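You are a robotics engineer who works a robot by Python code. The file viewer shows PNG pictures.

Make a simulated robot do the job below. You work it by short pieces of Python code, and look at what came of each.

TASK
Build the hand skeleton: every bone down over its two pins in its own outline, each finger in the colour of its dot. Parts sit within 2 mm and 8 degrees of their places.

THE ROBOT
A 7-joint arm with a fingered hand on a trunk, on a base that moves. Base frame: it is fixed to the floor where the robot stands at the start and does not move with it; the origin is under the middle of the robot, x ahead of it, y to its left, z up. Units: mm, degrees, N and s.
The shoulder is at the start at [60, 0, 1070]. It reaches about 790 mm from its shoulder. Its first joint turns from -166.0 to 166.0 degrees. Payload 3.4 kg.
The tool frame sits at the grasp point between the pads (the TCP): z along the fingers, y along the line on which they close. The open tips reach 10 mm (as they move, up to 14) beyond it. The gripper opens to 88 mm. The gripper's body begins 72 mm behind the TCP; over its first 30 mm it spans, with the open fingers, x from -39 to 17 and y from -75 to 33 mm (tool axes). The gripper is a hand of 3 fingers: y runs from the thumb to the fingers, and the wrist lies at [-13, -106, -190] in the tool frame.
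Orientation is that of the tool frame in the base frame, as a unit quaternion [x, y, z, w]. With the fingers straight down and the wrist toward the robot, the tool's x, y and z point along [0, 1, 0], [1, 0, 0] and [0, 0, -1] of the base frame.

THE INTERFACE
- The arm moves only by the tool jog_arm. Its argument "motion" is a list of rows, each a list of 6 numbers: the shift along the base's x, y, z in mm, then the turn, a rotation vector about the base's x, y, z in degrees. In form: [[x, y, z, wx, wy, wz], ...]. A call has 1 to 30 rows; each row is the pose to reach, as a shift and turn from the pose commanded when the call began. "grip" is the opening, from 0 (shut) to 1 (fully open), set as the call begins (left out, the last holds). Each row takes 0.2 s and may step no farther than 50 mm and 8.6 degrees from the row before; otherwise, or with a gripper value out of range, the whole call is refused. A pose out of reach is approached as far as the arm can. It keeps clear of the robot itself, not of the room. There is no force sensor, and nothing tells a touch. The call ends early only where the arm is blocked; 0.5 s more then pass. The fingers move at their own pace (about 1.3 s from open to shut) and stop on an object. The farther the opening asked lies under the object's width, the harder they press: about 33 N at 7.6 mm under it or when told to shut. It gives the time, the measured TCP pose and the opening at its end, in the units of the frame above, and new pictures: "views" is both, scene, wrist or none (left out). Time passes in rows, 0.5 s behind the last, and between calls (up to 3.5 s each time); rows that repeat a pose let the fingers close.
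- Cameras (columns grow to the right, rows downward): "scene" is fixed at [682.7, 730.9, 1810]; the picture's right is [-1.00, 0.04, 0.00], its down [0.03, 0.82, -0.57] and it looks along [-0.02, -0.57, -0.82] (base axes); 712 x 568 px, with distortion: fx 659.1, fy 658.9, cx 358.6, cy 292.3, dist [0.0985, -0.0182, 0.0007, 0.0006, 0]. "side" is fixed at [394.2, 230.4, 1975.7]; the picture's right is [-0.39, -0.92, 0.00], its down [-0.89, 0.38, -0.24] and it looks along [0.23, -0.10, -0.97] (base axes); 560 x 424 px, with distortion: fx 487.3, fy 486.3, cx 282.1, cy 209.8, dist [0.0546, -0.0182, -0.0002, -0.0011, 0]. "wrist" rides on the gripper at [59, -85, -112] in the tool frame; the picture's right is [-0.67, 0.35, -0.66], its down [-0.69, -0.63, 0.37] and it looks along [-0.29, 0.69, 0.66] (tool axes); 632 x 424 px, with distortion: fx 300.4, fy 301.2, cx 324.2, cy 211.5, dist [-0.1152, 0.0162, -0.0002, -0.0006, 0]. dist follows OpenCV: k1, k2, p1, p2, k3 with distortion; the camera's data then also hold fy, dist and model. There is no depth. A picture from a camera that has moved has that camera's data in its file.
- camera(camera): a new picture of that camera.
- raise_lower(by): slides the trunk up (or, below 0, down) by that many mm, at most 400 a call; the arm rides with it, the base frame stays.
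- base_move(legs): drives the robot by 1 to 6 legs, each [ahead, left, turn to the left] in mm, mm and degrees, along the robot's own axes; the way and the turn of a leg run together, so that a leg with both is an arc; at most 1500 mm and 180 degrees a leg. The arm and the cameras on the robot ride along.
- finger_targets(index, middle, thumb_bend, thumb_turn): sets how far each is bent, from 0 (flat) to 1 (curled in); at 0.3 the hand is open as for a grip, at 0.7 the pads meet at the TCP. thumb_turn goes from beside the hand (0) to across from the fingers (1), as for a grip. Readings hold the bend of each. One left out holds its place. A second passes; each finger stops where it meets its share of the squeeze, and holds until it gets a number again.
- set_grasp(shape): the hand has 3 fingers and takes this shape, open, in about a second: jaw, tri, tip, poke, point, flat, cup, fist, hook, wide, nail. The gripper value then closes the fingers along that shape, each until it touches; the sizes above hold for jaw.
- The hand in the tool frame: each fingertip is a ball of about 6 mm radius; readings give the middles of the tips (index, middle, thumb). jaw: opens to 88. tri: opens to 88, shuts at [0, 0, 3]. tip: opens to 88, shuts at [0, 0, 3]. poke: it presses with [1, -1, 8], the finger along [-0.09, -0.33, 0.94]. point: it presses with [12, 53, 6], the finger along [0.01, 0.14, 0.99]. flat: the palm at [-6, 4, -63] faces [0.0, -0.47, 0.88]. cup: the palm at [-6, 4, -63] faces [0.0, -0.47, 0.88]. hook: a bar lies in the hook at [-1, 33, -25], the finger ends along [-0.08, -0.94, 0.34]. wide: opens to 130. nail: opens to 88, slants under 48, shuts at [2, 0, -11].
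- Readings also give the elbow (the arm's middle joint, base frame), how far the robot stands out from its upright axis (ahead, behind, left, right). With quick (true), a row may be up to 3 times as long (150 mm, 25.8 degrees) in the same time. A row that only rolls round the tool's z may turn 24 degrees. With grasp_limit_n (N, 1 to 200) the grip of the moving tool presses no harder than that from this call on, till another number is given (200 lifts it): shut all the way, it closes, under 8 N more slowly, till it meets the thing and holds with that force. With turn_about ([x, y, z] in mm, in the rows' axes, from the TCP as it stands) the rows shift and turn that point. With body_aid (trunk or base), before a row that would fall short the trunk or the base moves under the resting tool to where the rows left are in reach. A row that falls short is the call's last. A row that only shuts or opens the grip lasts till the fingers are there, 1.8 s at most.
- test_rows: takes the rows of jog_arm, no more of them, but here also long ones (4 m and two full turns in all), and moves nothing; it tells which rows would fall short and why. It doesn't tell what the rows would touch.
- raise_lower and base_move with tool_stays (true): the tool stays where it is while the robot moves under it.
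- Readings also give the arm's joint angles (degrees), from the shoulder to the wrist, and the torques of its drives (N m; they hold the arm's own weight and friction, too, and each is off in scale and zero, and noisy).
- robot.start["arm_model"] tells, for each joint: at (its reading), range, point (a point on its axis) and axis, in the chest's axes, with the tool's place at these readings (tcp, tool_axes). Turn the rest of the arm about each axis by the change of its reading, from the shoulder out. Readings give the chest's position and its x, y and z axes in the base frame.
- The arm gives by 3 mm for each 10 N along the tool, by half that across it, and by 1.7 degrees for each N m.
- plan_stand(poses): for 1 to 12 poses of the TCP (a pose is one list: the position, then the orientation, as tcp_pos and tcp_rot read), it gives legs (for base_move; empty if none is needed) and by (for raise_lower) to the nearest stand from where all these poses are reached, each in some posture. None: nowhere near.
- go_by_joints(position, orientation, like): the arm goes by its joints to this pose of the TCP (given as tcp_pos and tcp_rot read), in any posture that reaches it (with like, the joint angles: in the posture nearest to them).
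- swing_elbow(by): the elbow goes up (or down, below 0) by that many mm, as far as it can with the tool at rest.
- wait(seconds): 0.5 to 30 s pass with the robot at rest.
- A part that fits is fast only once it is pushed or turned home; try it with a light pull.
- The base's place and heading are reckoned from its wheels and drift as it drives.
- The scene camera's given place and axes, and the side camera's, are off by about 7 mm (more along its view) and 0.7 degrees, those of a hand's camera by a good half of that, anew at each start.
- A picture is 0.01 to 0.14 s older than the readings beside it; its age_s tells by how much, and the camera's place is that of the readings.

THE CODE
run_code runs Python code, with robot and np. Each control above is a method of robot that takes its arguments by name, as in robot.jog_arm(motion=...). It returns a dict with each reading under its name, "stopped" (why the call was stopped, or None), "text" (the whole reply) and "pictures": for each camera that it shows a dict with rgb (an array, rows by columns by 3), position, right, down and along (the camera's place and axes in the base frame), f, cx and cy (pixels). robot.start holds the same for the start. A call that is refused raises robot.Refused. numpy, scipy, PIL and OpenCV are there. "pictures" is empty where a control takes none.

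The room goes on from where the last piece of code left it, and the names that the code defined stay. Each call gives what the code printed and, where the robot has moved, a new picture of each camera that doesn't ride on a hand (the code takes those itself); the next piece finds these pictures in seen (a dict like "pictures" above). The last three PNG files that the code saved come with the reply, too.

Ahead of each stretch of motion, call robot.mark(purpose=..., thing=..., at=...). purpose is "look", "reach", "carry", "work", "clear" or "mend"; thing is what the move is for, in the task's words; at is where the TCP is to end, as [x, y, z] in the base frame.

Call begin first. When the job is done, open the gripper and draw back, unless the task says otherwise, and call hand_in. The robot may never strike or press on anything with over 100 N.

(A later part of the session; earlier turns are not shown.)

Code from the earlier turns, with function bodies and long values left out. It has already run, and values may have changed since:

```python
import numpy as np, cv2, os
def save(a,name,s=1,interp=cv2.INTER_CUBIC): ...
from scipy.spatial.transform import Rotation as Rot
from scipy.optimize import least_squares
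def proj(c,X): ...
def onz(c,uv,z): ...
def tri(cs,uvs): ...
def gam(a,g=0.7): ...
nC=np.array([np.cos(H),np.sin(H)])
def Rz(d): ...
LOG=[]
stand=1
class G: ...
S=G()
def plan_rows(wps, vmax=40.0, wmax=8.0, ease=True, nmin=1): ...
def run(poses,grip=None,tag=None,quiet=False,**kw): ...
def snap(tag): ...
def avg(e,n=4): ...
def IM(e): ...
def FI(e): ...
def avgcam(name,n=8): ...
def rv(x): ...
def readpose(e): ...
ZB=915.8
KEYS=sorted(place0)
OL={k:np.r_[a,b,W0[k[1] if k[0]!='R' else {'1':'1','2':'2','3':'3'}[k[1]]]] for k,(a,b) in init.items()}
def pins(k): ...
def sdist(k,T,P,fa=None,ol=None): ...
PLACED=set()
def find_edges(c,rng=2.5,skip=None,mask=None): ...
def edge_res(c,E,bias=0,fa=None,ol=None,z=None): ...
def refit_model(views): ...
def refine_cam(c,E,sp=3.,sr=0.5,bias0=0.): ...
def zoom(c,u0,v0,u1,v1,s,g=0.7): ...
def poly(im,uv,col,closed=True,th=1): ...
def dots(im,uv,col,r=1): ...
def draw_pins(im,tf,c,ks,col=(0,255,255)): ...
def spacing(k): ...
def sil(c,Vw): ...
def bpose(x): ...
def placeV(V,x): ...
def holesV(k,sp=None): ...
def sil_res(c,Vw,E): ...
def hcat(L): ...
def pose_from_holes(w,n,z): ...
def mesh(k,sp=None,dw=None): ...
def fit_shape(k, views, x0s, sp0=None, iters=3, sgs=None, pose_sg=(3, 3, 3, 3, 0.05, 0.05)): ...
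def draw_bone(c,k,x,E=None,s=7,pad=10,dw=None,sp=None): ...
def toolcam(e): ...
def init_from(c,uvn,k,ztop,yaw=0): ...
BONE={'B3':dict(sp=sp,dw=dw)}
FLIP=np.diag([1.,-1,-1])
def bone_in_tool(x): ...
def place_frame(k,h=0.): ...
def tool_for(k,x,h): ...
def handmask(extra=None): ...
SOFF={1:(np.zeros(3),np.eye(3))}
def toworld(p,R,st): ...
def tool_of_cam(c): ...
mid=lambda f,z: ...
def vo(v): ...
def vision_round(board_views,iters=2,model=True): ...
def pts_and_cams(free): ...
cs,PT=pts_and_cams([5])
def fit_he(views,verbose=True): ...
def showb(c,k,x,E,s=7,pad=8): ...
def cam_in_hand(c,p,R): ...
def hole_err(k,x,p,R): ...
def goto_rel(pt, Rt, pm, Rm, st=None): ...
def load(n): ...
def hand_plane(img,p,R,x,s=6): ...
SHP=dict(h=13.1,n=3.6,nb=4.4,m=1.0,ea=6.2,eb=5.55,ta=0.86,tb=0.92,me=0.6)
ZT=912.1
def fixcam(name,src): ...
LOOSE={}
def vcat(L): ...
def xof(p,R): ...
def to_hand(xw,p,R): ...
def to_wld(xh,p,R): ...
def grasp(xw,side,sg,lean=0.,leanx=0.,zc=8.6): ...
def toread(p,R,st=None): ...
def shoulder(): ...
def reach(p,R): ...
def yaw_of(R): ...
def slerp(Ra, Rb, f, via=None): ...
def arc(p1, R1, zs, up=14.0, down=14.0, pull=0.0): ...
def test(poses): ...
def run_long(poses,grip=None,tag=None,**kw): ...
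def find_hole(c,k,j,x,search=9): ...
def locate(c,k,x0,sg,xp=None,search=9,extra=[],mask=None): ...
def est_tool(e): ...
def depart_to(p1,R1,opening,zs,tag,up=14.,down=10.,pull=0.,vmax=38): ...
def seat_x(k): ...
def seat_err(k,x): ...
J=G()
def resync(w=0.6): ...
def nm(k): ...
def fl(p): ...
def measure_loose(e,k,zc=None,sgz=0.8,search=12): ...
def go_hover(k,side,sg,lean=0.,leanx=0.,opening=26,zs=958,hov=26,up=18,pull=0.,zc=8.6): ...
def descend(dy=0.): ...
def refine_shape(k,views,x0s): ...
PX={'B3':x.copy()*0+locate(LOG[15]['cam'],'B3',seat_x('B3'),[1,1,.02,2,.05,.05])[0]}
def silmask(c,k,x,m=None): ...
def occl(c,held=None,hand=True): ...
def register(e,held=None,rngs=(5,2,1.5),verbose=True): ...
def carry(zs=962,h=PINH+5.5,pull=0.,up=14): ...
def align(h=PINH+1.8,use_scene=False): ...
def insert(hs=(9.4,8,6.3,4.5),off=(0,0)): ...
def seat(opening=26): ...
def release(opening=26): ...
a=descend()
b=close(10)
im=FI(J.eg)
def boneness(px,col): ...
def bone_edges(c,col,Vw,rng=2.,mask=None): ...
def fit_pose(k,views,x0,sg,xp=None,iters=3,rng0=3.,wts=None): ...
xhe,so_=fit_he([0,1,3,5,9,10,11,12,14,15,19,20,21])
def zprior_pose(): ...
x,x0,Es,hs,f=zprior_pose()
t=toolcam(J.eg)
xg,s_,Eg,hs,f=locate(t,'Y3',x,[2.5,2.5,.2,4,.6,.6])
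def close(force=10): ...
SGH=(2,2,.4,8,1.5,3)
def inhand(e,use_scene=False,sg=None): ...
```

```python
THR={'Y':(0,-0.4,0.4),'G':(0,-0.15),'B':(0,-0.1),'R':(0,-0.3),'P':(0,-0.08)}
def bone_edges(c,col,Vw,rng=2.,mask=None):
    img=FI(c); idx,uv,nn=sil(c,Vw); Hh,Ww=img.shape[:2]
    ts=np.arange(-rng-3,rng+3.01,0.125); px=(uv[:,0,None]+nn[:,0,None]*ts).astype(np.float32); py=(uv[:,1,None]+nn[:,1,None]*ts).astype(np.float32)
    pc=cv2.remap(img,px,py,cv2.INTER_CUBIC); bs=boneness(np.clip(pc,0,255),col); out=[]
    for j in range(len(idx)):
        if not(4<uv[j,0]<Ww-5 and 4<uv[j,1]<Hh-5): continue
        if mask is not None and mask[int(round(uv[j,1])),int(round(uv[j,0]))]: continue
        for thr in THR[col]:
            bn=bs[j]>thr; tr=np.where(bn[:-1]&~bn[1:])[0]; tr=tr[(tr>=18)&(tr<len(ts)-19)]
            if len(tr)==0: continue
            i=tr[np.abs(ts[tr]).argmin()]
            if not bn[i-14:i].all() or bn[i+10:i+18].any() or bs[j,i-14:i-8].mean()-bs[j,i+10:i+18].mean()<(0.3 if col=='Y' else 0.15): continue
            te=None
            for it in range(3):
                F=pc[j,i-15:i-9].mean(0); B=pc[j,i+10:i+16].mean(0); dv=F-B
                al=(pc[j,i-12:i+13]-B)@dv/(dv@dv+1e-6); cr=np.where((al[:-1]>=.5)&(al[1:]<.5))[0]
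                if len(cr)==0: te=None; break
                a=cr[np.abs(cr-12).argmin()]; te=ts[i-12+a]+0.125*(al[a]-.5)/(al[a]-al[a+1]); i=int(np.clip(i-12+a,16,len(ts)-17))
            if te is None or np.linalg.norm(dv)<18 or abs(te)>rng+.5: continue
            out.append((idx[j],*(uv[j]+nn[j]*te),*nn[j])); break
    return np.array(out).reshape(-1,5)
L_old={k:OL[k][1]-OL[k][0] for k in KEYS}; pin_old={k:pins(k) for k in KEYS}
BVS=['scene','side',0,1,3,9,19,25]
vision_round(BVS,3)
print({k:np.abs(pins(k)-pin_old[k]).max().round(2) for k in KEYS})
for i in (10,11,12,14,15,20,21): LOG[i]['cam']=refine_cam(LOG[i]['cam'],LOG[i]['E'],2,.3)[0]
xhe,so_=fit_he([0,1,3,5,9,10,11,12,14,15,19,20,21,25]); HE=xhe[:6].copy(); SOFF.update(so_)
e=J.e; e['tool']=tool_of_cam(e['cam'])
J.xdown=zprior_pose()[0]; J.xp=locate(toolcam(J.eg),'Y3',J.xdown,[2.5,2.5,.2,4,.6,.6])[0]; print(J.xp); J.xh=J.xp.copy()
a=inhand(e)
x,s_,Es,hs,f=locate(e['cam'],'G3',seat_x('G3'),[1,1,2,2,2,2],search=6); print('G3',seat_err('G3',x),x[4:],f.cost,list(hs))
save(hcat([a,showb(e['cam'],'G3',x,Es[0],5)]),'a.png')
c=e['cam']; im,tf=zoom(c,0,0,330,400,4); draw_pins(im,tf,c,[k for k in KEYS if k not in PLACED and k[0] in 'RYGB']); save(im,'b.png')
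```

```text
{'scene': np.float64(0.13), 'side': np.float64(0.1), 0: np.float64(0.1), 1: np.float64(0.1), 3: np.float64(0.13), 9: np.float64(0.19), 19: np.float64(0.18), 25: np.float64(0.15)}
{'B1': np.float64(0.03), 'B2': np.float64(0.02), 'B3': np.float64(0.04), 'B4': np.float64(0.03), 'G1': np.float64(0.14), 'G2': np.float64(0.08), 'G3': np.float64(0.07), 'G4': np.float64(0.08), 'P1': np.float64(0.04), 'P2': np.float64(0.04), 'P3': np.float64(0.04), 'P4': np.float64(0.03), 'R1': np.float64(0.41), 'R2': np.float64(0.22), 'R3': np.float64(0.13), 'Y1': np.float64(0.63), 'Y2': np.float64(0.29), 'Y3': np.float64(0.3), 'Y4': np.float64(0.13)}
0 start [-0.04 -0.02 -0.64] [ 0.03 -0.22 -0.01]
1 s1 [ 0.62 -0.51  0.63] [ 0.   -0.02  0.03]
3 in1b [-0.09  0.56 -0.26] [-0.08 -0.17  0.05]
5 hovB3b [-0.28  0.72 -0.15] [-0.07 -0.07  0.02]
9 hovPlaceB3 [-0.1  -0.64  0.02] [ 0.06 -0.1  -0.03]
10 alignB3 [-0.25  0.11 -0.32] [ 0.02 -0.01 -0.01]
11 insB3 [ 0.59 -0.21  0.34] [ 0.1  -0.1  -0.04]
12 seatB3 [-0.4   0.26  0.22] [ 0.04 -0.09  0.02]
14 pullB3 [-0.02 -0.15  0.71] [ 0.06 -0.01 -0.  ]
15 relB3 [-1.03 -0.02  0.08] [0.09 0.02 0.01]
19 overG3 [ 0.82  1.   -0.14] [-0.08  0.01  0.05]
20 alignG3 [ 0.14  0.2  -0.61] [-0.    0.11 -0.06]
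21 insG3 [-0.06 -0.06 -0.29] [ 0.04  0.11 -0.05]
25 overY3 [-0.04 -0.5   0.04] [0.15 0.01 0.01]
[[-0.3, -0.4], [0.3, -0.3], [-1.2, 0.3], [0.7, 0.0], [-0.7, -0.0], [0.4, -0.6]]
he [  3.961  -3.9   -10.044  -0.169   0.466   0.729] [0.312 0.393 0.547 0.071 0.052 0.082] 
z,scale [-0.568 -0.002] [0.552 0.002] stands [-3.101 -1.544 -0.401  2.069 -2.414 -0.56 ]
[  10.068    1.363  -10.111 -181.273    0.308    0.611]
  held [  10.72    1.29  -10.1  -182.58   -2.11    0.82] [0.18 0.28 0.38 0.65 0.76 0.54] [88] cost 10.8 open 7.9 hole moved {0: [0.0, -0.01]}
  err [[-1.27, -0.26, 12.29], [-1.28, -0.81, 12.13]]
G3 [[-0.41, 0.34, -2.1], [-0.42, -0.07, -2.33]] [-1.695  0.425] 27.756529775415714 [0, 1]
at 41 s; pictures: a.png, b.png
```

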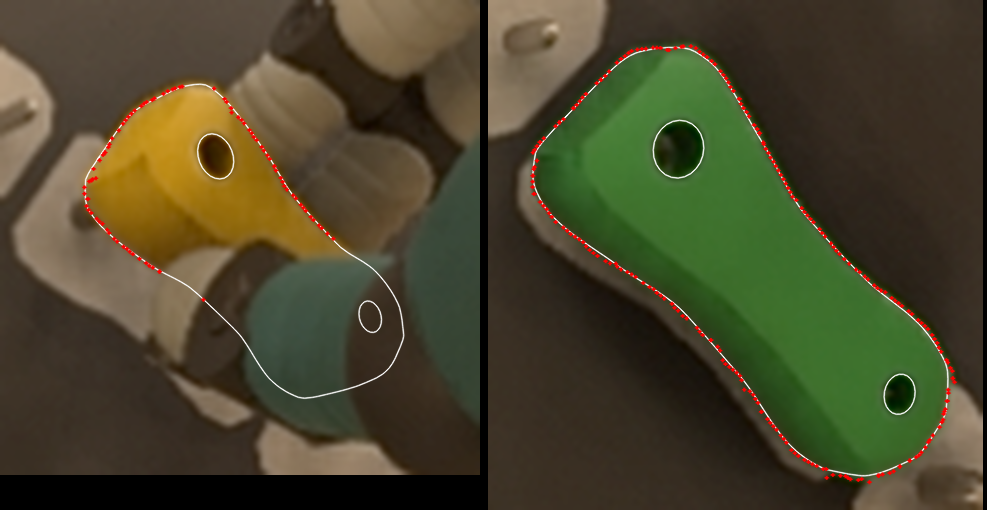

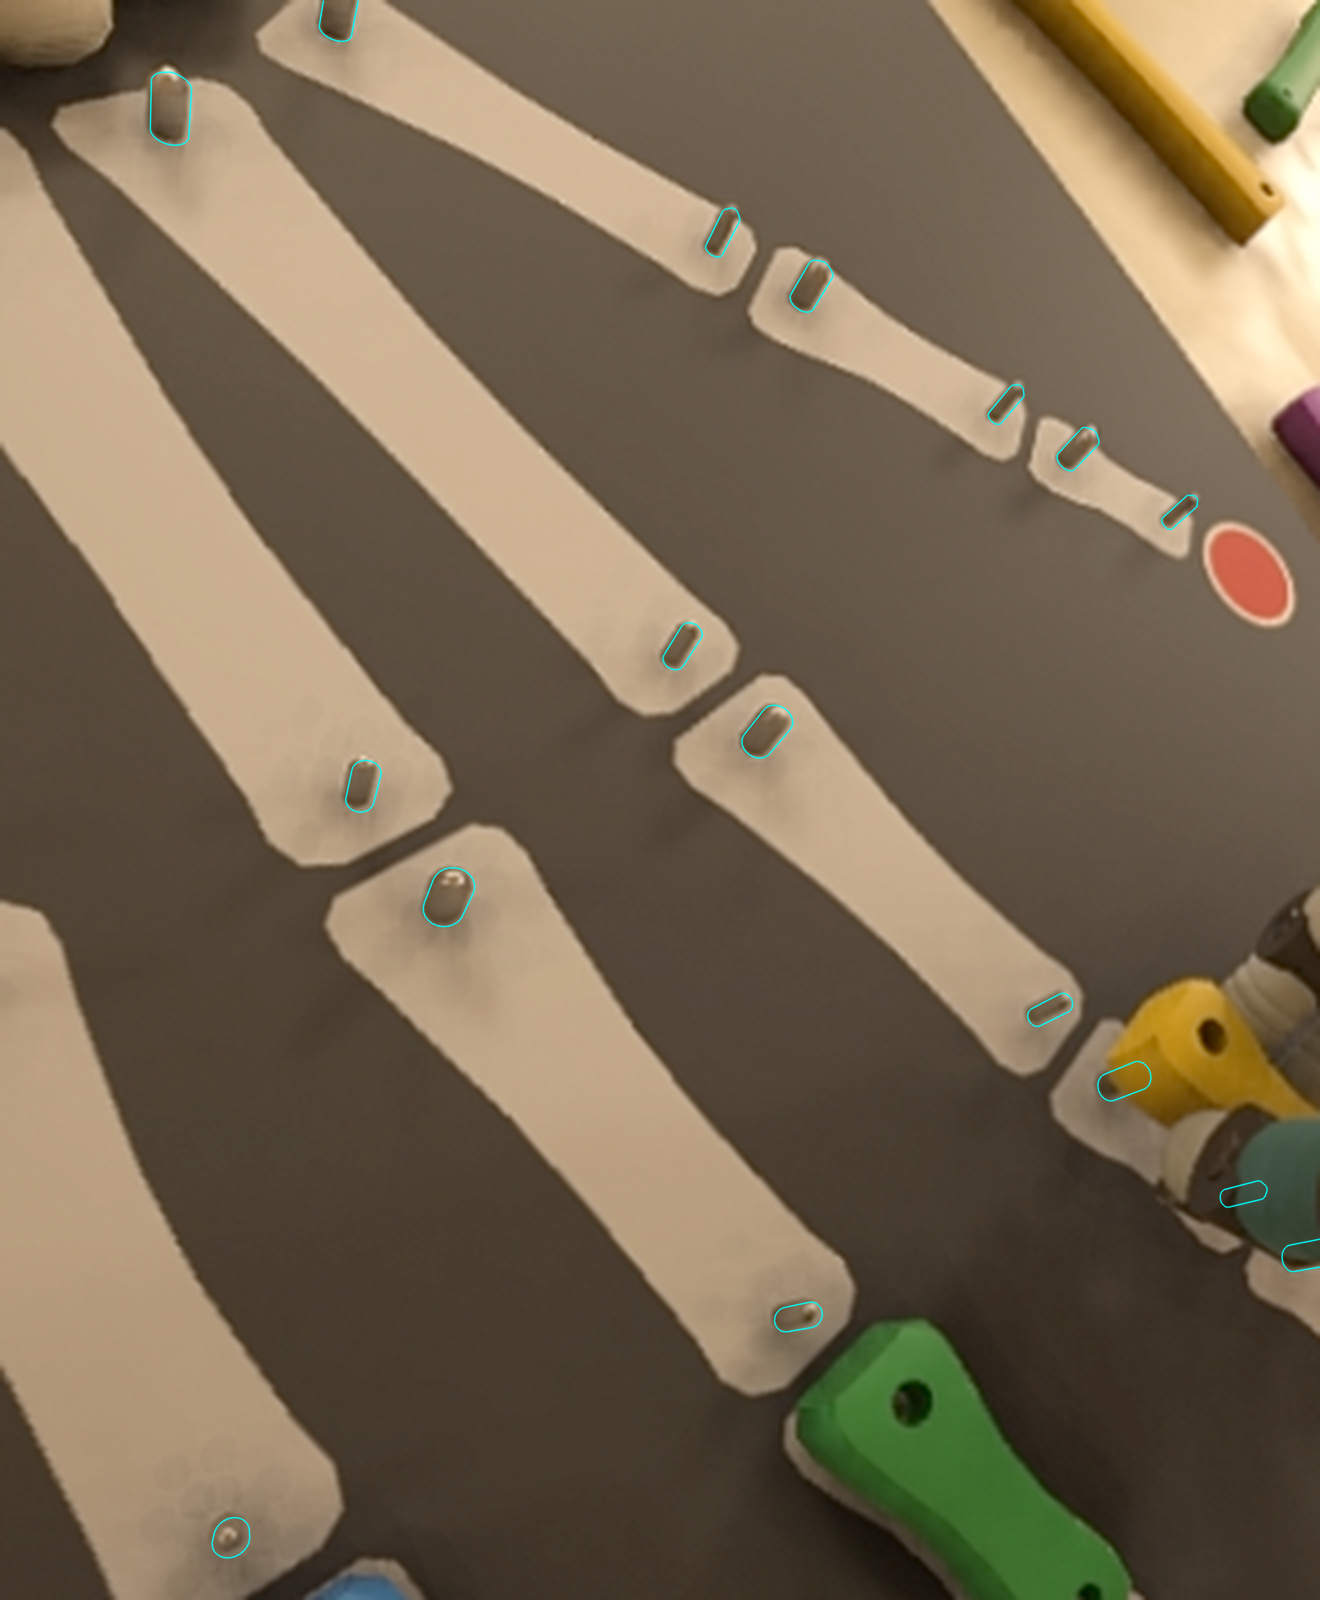

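```python
h21=find_hole(LOG[21]['cam'],'G3',1,PX['G3']); h25={j:find_hole(LOG[25]['cam'],'G3',j,PX['G3']) for j in(0,1)}
print(tri([LOG[21]['cam'],LOG[25]['cam']],[h21,h25[1]]),pins('G3'),spacing('G3'))
for z in (926,927,928,929): P=onz(LOG[25]['cam'],[h25[0],h25[1]],z); print(z,P[:,:2]-pins('G3'),np.linalg.norm(P[0]-P[1]))
cs_=[fixcam('scene',avgcam('scene',6)),fixcam('side',avgcam('side',6))]
for k in('B3','G3'):
    x,s_,Es,f=fit_pose(k,[(c,{},None) for c in cs_]+([(LOG[15]['cam'],{1:find_hole(LOG[15]['cam'],'B3',1,PX['B3'])},None)] if k=='B3' else []),PX[k],[1,1,3,2,.1,.1],rng0=1.5); print(k,seat_err(k,x),s_)
x,s_,Es,f=fit_pose('B3',[(LOG[25]['cam'],{},None),(LOG[15]['cam'],{1:find_hole(LOG[15]['cam'],'B3',1,PX['B3'])},None)],PX['B3'],[1,1,3,2,.1,.1]); print(seat_err('B3',x),s_,[len(E) for E in Es])
save(hcat([showb(LOG[25]['cam'],'G3',seat_x('G3'),None,7),showb(cs_[0],'G3',seat_x('G3'),None,14),showb(cs_[0],'B3',seat_x('B3'),None,14)]),'a.png')
```

```text
(array([861.572,  46.716, 927.848]), [0.020087166529813575, 0.020087166529809696]) [[831.067  49.924]
 [862.617  46.66 ]] 31.71856932360827
926 [[0.071 1.012]
 [0.063 0.525]] 31.765014328654406
927 [[-0.285  0.723]
 [-0.528  0.264]] 31.527737693468133
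928 [[-0.64   0.435]
 [-1.119  0.004]] 31.29046105828186
929 [[-0.996  0.146]
 [-1.71  -0.257]] 31.053184423095587
B3 [[-0.12, -0.43, -1.06], [-0.12, -0.49, -1.07]] [0.173 0.16  0.309 0.232 0.099 0.099]
G3 [[-2.75, 0.73, -0.05], [-2.76, 0.33, -0.05]] [0.393 0.383 0.629 0.904 0.1   0.1  ]
[[-0.22, -0.53, -1.21], [-0.22, -0.61, -1.23]] [0.042 0.059 0.105 0.194 0.099 0.098] [81, 99]
at 41 s; pictures: a.png
```

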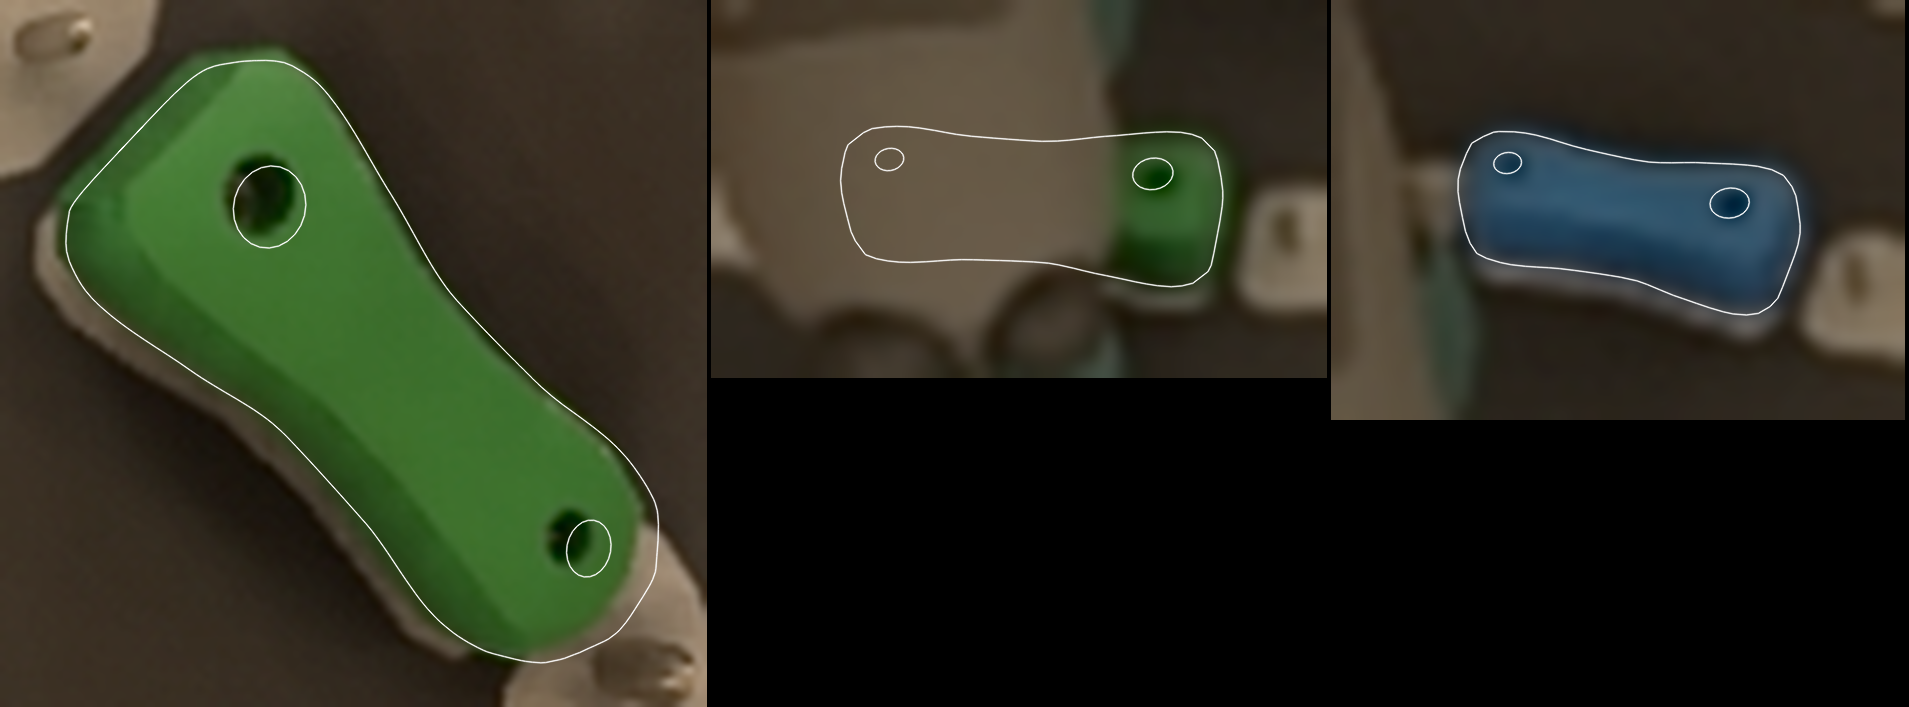

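```python
ZC=ZT-12.0
for k in LOOSE: LOOSE[k][2]=ZC
BONE.clear(); SHP.update(h=12.,nb=7.,n=4.)
for k in PX: PX[k][2]=ZB
meas={'G3':31.35,'B3':28.26,'Y3':25.29}
for k,v in (('Y4',9),('Y4',19),('P3',19),('P1',5)):
    hs=[find_hole(LOG[v]['cam'],k,j,LOOSE[k]) for j in(0,1)]
    if all(h is not None for h in hs):
        P=onz(LOG[v]['cam'],hs,ZT); meas[k]=np.linalg.norm(P[0]-P[1]); print(k,v,P[:,:2].round(2).tolist(),meas[k])
        if v!=9 and k!='P1': LOOSE[k]=pose_from_holes(P[0],P[1],ZC)
print({k:(round(OL[k][1]-OL[k][0],2),round(OL[k][1]-OL[k][0]-m,2)) for k,m in meas.items()})
PINB=5.55
SETS=[('G3',25,PX['G3']),('G3',21,PX['G3']),('B3',15,PX['B3']),('B3',25,PX['B3']),('P1',5,LOOSE['P1']),('Y3',5,LOOSE['Y3']),('Y4',9,LOOSE['Y4']),('P3',19,LOOSE['P3']),('Y4',19,LOOSE['Y4']),('G3',9,pose_from_holes(PT['G3w'],PT['G3n'],ZC))]
pn2=['n','nb','m','ea','eb','ta','tb','me']
for it in range(3):
    D=[]
    for k,v,x0 in SETS:
        c=LOG[v]['cam']; x,s_,Es,hs,f=locate(c,k,x0,[1.5,1.5,.02,3,.02,.02],search=6); D.append((k,c,x,Es[0],hs))
    def rs(z):
        sp=dict(SHP); sp.update(zip(pn2,z[:8])); r=[]; Vc={}
        for i,(k,c,x,E,hs) in enumerate(D):
            xx=x.copy(); xx[[0,1,3]]+=z[8+3*i:11+3*i]
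            if k not in Vc: Vc[k]=mesh(k,sp).reshape(-1,3)
            r.append(((proj(c,placeV(Vc[k][E[:,0].astype(int)],xx))-E[:,1:3])*E[:,3:5]).sum(1)/0.4)
            for j,uv in hs.items(): r.append((proj(c,placeV(holesV(k,sp)[j],xx))[0]-uv)/0.1)
        return np.concatenate(r+[[(z[1]-7)/3]])
    f=least_squares(rs,np.r_[[SHP[a] for a in pn2],np.zeros(3*len(D))],loss='soft_l1',max_nfev=10); SHP.update(zip(pn2,f.x[:8])); print(f.x[:8],1.48*np.median(np.abs(f.fun))*.4)
ims=[showb(c,k,x,E,5,6) for k,c,x,E,hs in D]; save(vcat([hcat(ims[:5]),hcat(ims[5:])]),'a.png')
for k,c,x,E,hs in D[:4]: print(k,seat_err(k,x))
```

```text
Y4 9 [[961.05, -8.49], [952.18, -18.49]] 13.369898624286456
Y4 19 [[960.85, -8.22], [952.04, -18.09]] 13.231387595756653
P3 19 [[974.31, 93.43], [970.43, 75.98]] 17.8801248280103
P1 5 [[857.58, -213.13], [807.27, -167.66]] 67.80945414384605
{'G3': (np.float64(43.82), np.float64(12.47)), 'B3': (np.float64(40.58), np.float64(12.32)), 'Y3': (np.float64(37.5), np.float64(12.21)), 'Y4': (np.float64(25.6), np.float64(12.37)), 'P3': (np.float64(30.05), np.float64(12.17)), 'P1': (np.float64(79.51), np.float64(11.7))}
[3.306 7.67  0.966 5.761 5.606 1.164 0.968 0.506] 0.34928416904017634
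[3.251 7.876 0.968 5.786 5.625 1.146 0.969 0.458] 0.3439339079412959
[3.241 7.912 0.969 5.787 5.614 1.15  0.971 0.508] 0.3501478171176347
G3 [[-0.84, 0.32, -0.0], [-0.84, -0.17, -0.0]]
G3 [[-0.84, 0.5, -0.0], [-0.84, -0.03, 0.0]]
B3 [[0.11, -0.52, 0.0], [0.11, -0.49, -0.0]]
B3 [[-0.64, -0.44, 0.0], [-0.64, -0.28, -0.0]]
at 41 s; pictures: none, as the robot has not moved
```

View /workdir/runs/start0/a.png

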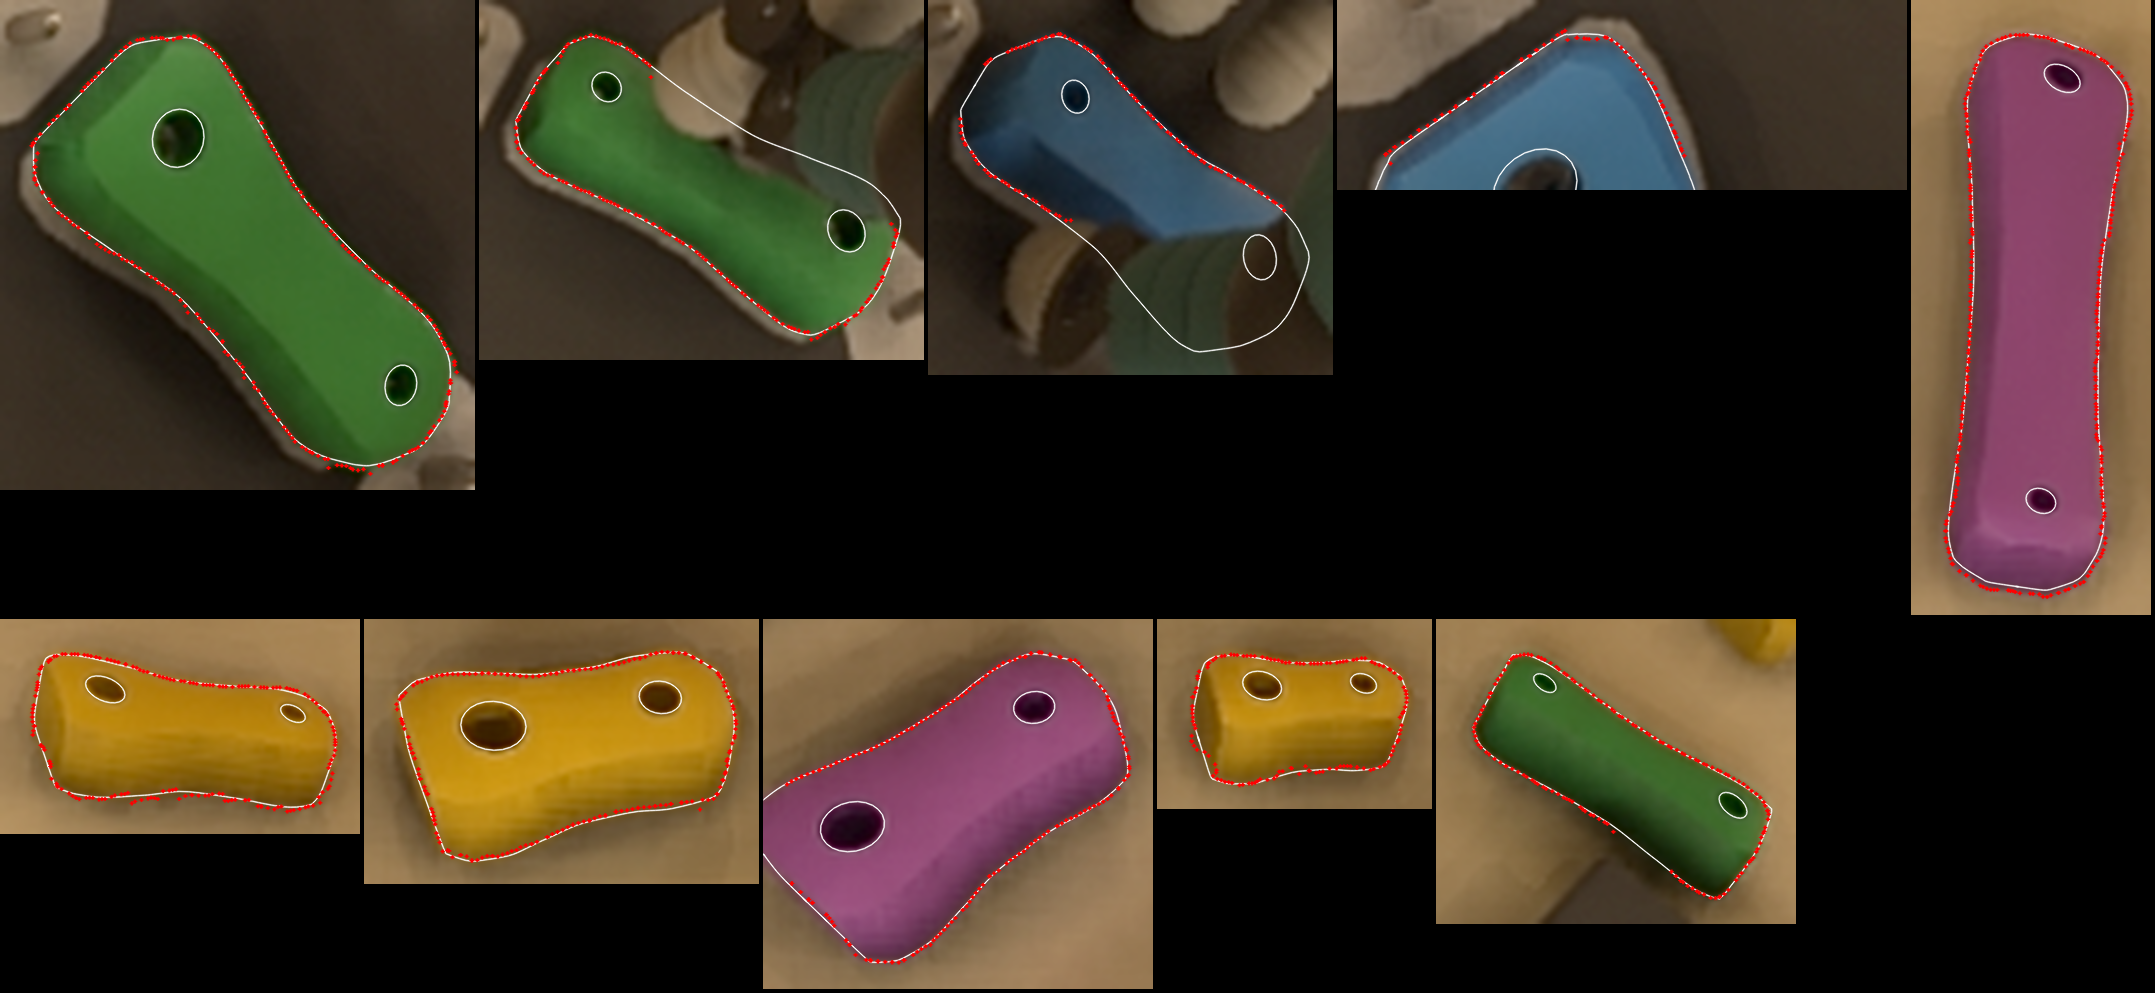

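```python
SHP.update(ta=1.0,ea=6.1)
PX['G3']=D[0][2]; PX['B3']=(D[2][2]+D[3][2])/2
k='Y3'
J.xhov,E,J.hs_h,t=measure_loose(J.eh,k,sgz=.4); J.xdown,E,J.hs_d,t=measure_loose(J.ed,k,sgz=.4)
def refine_shape(k,views,x0s):
    sp,dw,xs,Es,f=fit_shape(k,views,x0s,sgs=np.array([.01,.4,1,.2,.3,.3,.05,.05,.3]),iters=2,pose_sg=(1,1,.3,1,.1,.1)); BONE[k]=dict(sp=sp,dw=dw); return xs
refine_shape(k,[(toolcam(J.eh),0,J.hs_h),(toolcam(J.ed),1,J.hs_d)],[J.xhov,J.xdown]); print({a:round(float(b),2) for a,b in BONE[k]['sp'].items()})
J.xdown=zprior_pose()[0]; J.xp=locate(toolcam(J.eg),k,J.xdown,[2.5,2.5,.2,4,.6,.6])[0]; print(J.xp); J.xh=J.xp.copy()
a=inhand(J.e); b=align(); save(hcat([a,b]),'a.png'); print(S.r['fingertips'])
```

```text
loose Y3 in hand [   7.37    2.39  -33.83 -180.18    0.16    0.15] d [-1.17  1.11  0.01 -0.54  0.    0.05] holes [0] n 102 cost 15.7
 loose Y3 in hand [   9.82    1.94   -8.77 -180.4     0.18    0.15] d [-1.6   0.68  0.04 -1.27  0.03  0.05] holes [0] n 112 cost 17.6
{'h': 12.0, 'n': 3.51, 'nb': 8.33, 'm': 1.08, 'ea': 6.18, 'eb': 5.58, 'ta': 1.08, 'tb': 0.97, 'me': 0.26}
[   9.992    1.36    -8.974 -181.848    0.246    0.55 ]
  held [  10.61    1.3    -8.92 -183.49   -2.26    0.41] [0.18 0.28 0.38 0.59 0.79 0.52] [92] cost 10.6 open 7.9 hole moved {0: [-0.0, 0.0]}
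  err [[-1.17, -0.27, 13.47], [-1.19, -1.22, 13.49]]
 reg 26 alignY3 n 1227 rms 0.15 tool [840.78 106.84 935.13] -read [ 0.41  0.84 -0.8 ] [ 0.09 -0.01 -0.02] sg [0.04 0.03 0.04]
  held [  10.44    2.35   -8.93 -180.02   -0.39    1.17] [0.18 0.28 0.38 0.56 0.75 0.56] [97] cost 15.0 open 7.6 hole moved {0: [-0.79, 2.51]}
  err [[-0.41, -0.37, 10.19], [-0.46, 1.16, 10.01]]
[[4.9, 8.8, 3.3], [-9.2, 8.9, 3.2], [-0.8, -12.9, 3.0]]
at 42 s; pictures: scene, side, a.png
```

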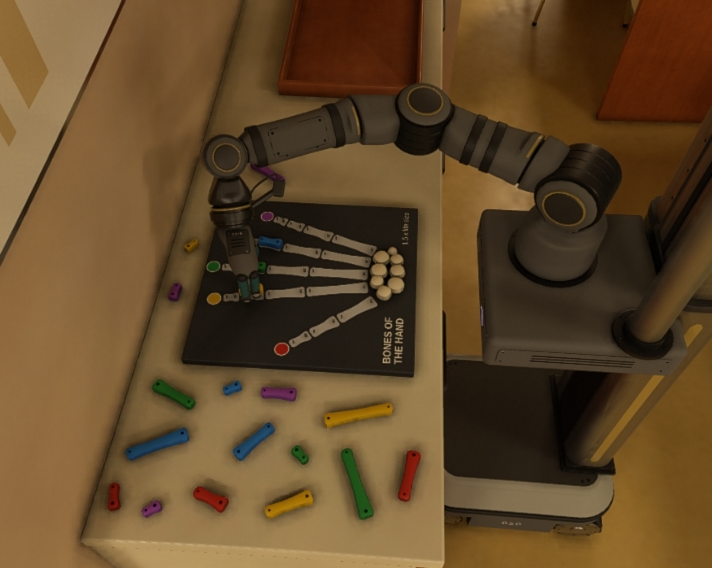

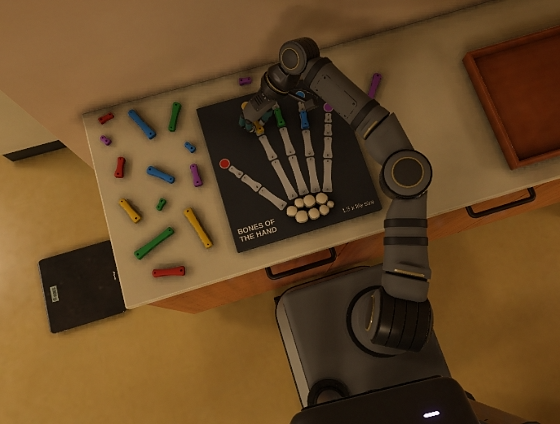

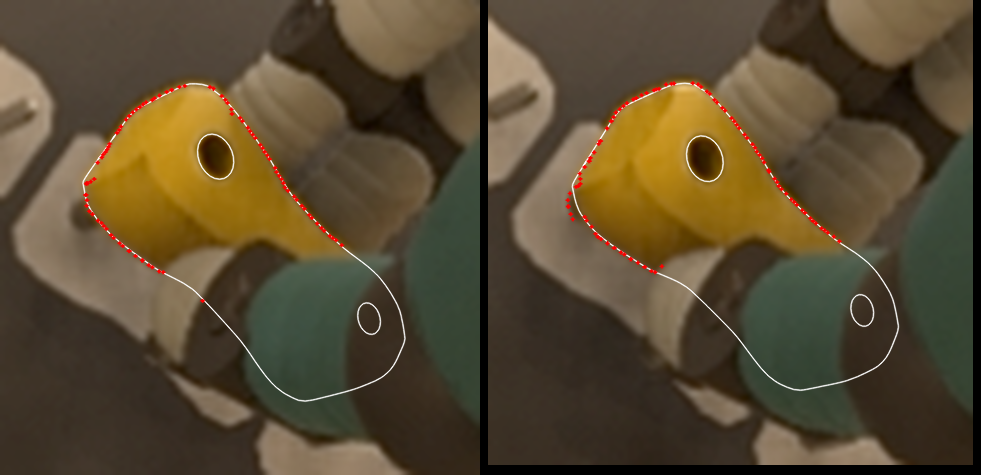

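```python
e=snap('chkY3'); avg(e,4); register(e,('Y3',J.xh)); J.e=e; ims=[inhand(e)]
ims.append(insert(hs=(10,9.6,8,6.3,4.5))); print(S.r['fingertips'])
if J.ok: ims.append(seat())
if J.ok: ims.append(release())
save(hcat(ims),'a.png')
```

```text
reg 27 chkY3 n 1231 rms 0.15 tool [840.78 106.84 935.14] -read [ 0.41  0.84 -0.8 ] [ 0.09 -0.01 -0.02] sg [0.04 0.03 0.04]
  held [  10.43    2.34   -8.94 -180.03   -0.29    1.1 ] [0.18 0.28 0.38 0.57 0.75 0.56] [94] cost 14.8 open 7.6 hole moved {0: [-0.03, 0.01]}
  err [[-0.4, -0.36, 10.18], [-0.45, 1.17, 10.03]]
 reg 28 insY3 n 1140 rms 0.17 tool [841.51 107.15 929.41] -read [-0.08  0.47 -0.47] [ 0.05 -0.11 -0.04] sg [0.04 0.03 0.03]
  tool would give [[0.25, 0.22, 4.47], [0.25, 0.32, 4.43]] torq [-0.04, -12.3, 5.49, -0.78, 0.57, -0.47, -0.02]
  held [  10.47    1.71   -8.95 -181.49   -0.37    1.39] [0.18 0.28 0.38 0.63 0.78 0.57] [92] cost 10.6 open 8.1 hole moved {0: [0.53, -0.89]}
  err [[0.21, 0.85, 4.47], [0.2, 0.31, 4.29]]
[[3.9, 9.0, 2.9], [-9.2, 8.9, 3.2], [-1.7, -11.6, 3.0]]
 reg 29 seatY3 n 1118 rms 0.17 tool [841.24 106.32 925.07] -read [-0.9   0.49 -0.86] [ 0.09 -0.09 -0.04] sg [0.04 0.03 0.03]
  held [  10.7     1.78   -8.94 -180.9    -0.83    1.91] [0.18 0.28 0.38 0.61 0.77 0.55] [89] cost 8.0 open 8.2 hole moved {0: [-0.16, -0.22]}
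  err [[-0.22, -0.23, 0.04], [-0.22, -0.06, -0.14]]
 reg 30 relY3 n 1104 rms 0.17 tool [841.51 106.21 924.25] -read [ 0.06  0.77 -0.7 ] [ 0.15 -0.06 -0.  ] sg [0.04 0.03 0.03]
  free fit [[-0.47, 0.42, 0.38], [-0.47, 0.23, 0.25]] [-0.6  0.3] cost 5.1 91
  seated fit [[-0.29, 0.78, 0.0], [-0.3, 0.47, -0.0]] cost 6.5 92 [0]
at 46 s; pictures: scene, side
```

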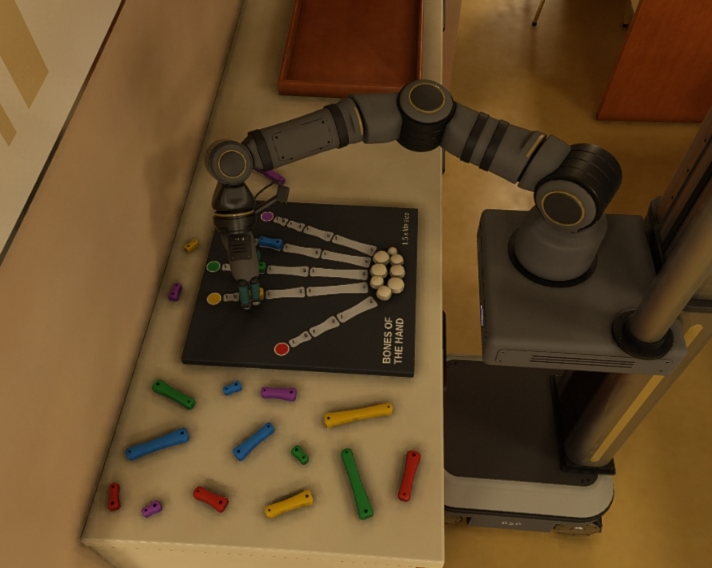

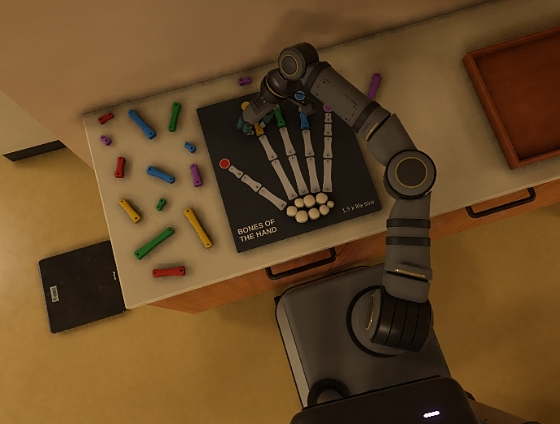

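```python
_save=save
def save(a,name,s=1,interp=cv2.INTER_CUBIC):
    s=min(s,1900/a.shape[1],1900/a.shape[0]); _save(a,name,s,interp if s>=1 else cv2.INTER_AREA)
robot.mark(purpose='clear',thing=nm('Y3'),at=fl(S.p+[8,-15,36]))
run(plan_rows([(S.p+[0,0,18],S.R),(S.p+[8,-15,36],Rz(-6)@S.R)],vmax=16))
robot.mark(purpose='reach',thing=nm('Y4'),at=[956,-13,909])
S.r=robot.set_grasp(shape='tip'); print(S.r['text'])
e=snap('tipshape'); avg(e,3); register(e); save(gam(IM(e)),'a.png',2)
```

```text
t 48.0 tcp [846.5  91.5 962.6] err [-0.241 -1.236 -0.034] rot [-0.04 -0.14  0.  ] open 25.4 q [31.9, 77.3, 86.3, 59.1, -43.0, 78.2, -70.3] trunk [-543.0, 47.0]
clock: 48.9
tcp_pos: [846.5, 91.4, 962.6]
tcp_rot: [0.007, 1.0, 0.001, 0.012]
opening: 82.3
shape: tip
bend: [0.33, 0.91, 0.32, 0.97]
fingertips: [[0.9, 44.8, 2.8], [-7.9, -3.8, -37.1], [-0.2, -49.1, 1.8]]
joint angles: [31.9, 77.3, 86.3, 59.1, -43.0, 78.3, -70.4]
joint torques: [0.58, -13.0, 5.4, -1.34, 0.42, -0.22, -0.01]
elbow: [552.1, -101.9, 1124.4]
trunk travel left (down, up): [-543.0, 47.0]
robot x, y, heading: [272.7, 33.2, -5.3]
stands out: [632.0, 266.0, 259.0, 264.0]
chest position: [269.6, 32.8, 1069.6]
chest axes: [[0.9956, -0.0932, -0.0001], [0.0932, 0.9956, -0.0004], [0.0002, 0.0004, 1.0]]
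 reg 31 tipshape n 1296 rms 0.17 tool [849.    90.38 960.8 ] -read [ 0.16  0.97 -0.77] [ 0.11 -0.03  0.  ] sg [0.05 0.05 0.04]
at 49 s; pictures: scene, side, a.png
```

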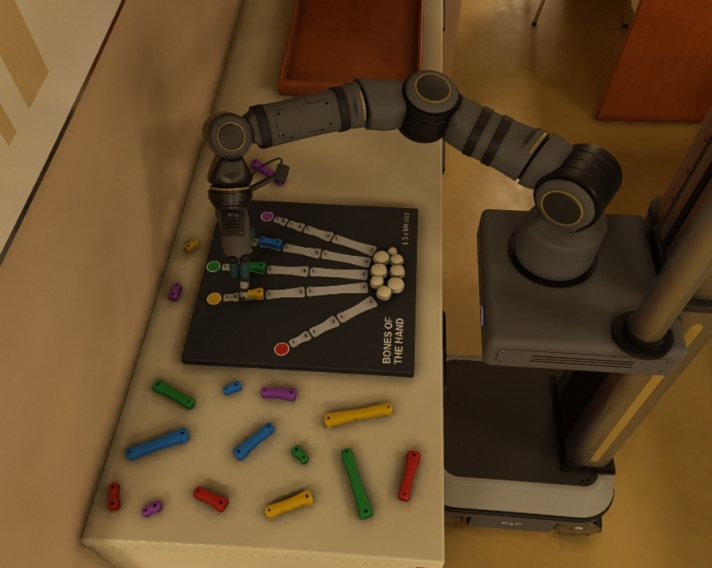

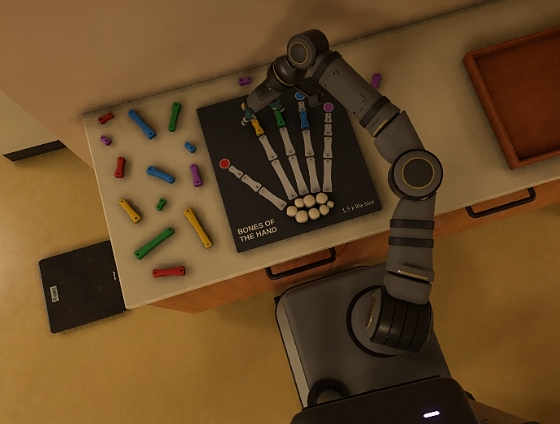

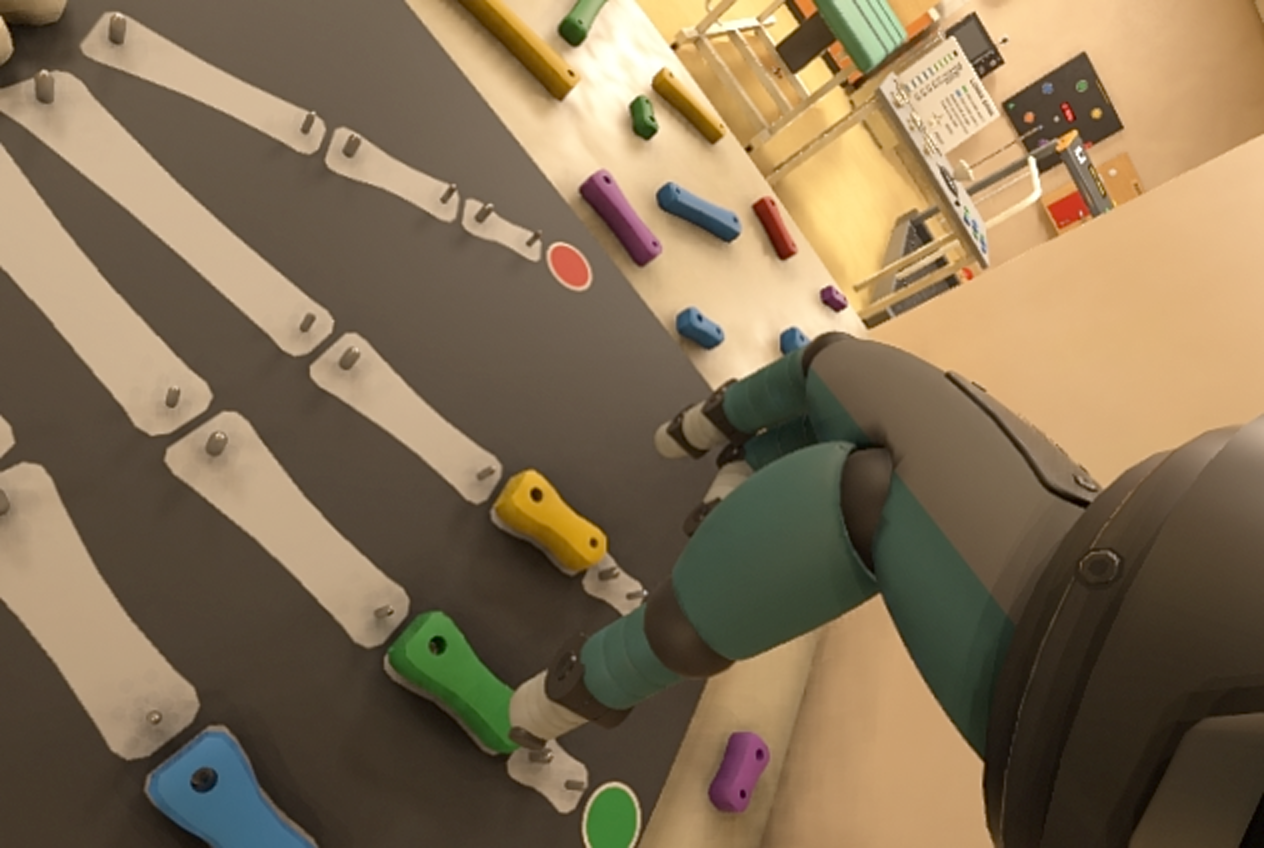

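```python
UW=988.5
def hand_balls(opening,shape):
    t=opening/2+6; f=(t-6)/43.5
    B=[(5,t,3,6),(6,16+f*31,-6,6.5),(8,30+f*12,-26,7),(11,26,-62,9),(0,-t-1,2,7),(0,-19-f*26,-13,8),(2,-30-f*6,-43,10),(0,-24,-70,17),(-14,26,-62,10),(-28,15,-80,12),(-30,-30,-100,12),(-5,-62,-125,45),(-13,-106,-190,55),(63,-89,-120,24)]
    B+=[(-9,t,3,6),(-10,21+f*31,-5,6.5),(-12,39+f*14,-25,7.5)] if shape=='jaw' else [(-10,27,-21,7.5),(-9,5,-18,7)]
    return np.array(B,float)
def clearance(p,R,opening,shape='jaw',world=True):
    if not world: p,R=toworld(p,R,stand)
    B=hand_balls(opening,shape); C=B[:,:3]@R.T+p; w=UW-(C[:,:2]@nC+B[:,3]); i=w.argmin()
    return round(float(w[i]),1),int(i),round(float((C[:,2]-B[:,3])[[11,12,13]].min()),0)
def path_clear(poses,opening,shape='jaw'): return min(clearance(p,R,opening,shape,False) for p,R in poses)
GL=np.array([0.3,-2.,3.])
def graspL(xw,k,lean,zc=6.6):
    pb,Rb=bpose(xw); R=Rb@Rz(-90)@rv([0,lean,0])@FLIP
    return pb+Rb@[spacing(k)/2-0.3,0,zc]-R@GL,R
for k,lean,op in(('P3',30,40),('Y4',22,36)):
    pg,Rg=graspL(LOOSE[k],k,lean); print(k,pg,yaw_of(Rg),reach(pg,Rg),reach(pg+[0,0,26],Rg),clearance(pg,Rg,op,'tip'))
def hoverL(k,lean,op,zs=962,up=0,hov=26,pull=10):
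    J.k,J.lean=k,lean; pg,Rg=graspL(LOOSE[k],k,lean); robot.mark(purpose='reach',thing=nm(k),at=fl(pg)); resync()
    poses=plan_rows(arc(*toread(pg+[0,0,hov],Rg),zs,up,8,pull),vmax=30); print('clear',path_clear(poses,op+6,'tip')); assert test(poses) and path_clear(poses,op+6,'tip')[0]>3
    e=run_long(poses,grip=op/88,tag='hovL'+k); avg(e,3); J.eh=e; print(S.r['fingertips'])
    try: register(e)
    except Exception as ex: print('no reg',ex); e.pop('tool',None)
    J.xhov,E,J.hs_h,t=measure_loose(e,k,sgz=.5); return showb(t,k,J.xhov,E,5,30)
a=hoverL('P3',30,40); save(a,'a.png'); save(gam(IM(J.eh)),'b.png',1.5)
```

```text
P3 [971.664  87.26  909.448] 77.47315419435397 535.5265309601432 536.6804808732345 (21.1, 14, 958.0)
Y4 [957.307 -10.923 909.594] 48.23389087362509 517.0300844184547 518.7354023477695 (10.1, 14, 973.0)
clear (21.1, 14, 984.0)
t 50.6 tcp [966.9  93.8 934.1] err [-2.299  2.471 -1.916] rot [ 0.17 -0.1  -0.23] open 39.7 q [27.8, 80.0, 80.3, 57.4, -54.5, 45.1, -74.4] trunk [-543.0, 47.0]
[[0.2, 25.7, 2.7], [-7.3, -3.1, -40.4], [-0.4, -26.7, 1.8]]
 reg 32 hovLP3 n 214 rms 0.24 tool [969.66  90.47 932.83] -read [ 1.    0.42 -0.31] [ 0.02 -0.05 -0.03] sg [0.11 0.09 0.1 ]
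 loose P3 in hand [ 13.1   -3.24 -30.1   90.39 -29.99  -0.22] d [ 0.03  0.55  0.16  0.11  0.12 -0.14] holes [0, 1] n 154 cost 16.5
at 51 s; pictures: scene, side, a.png, b.png
```

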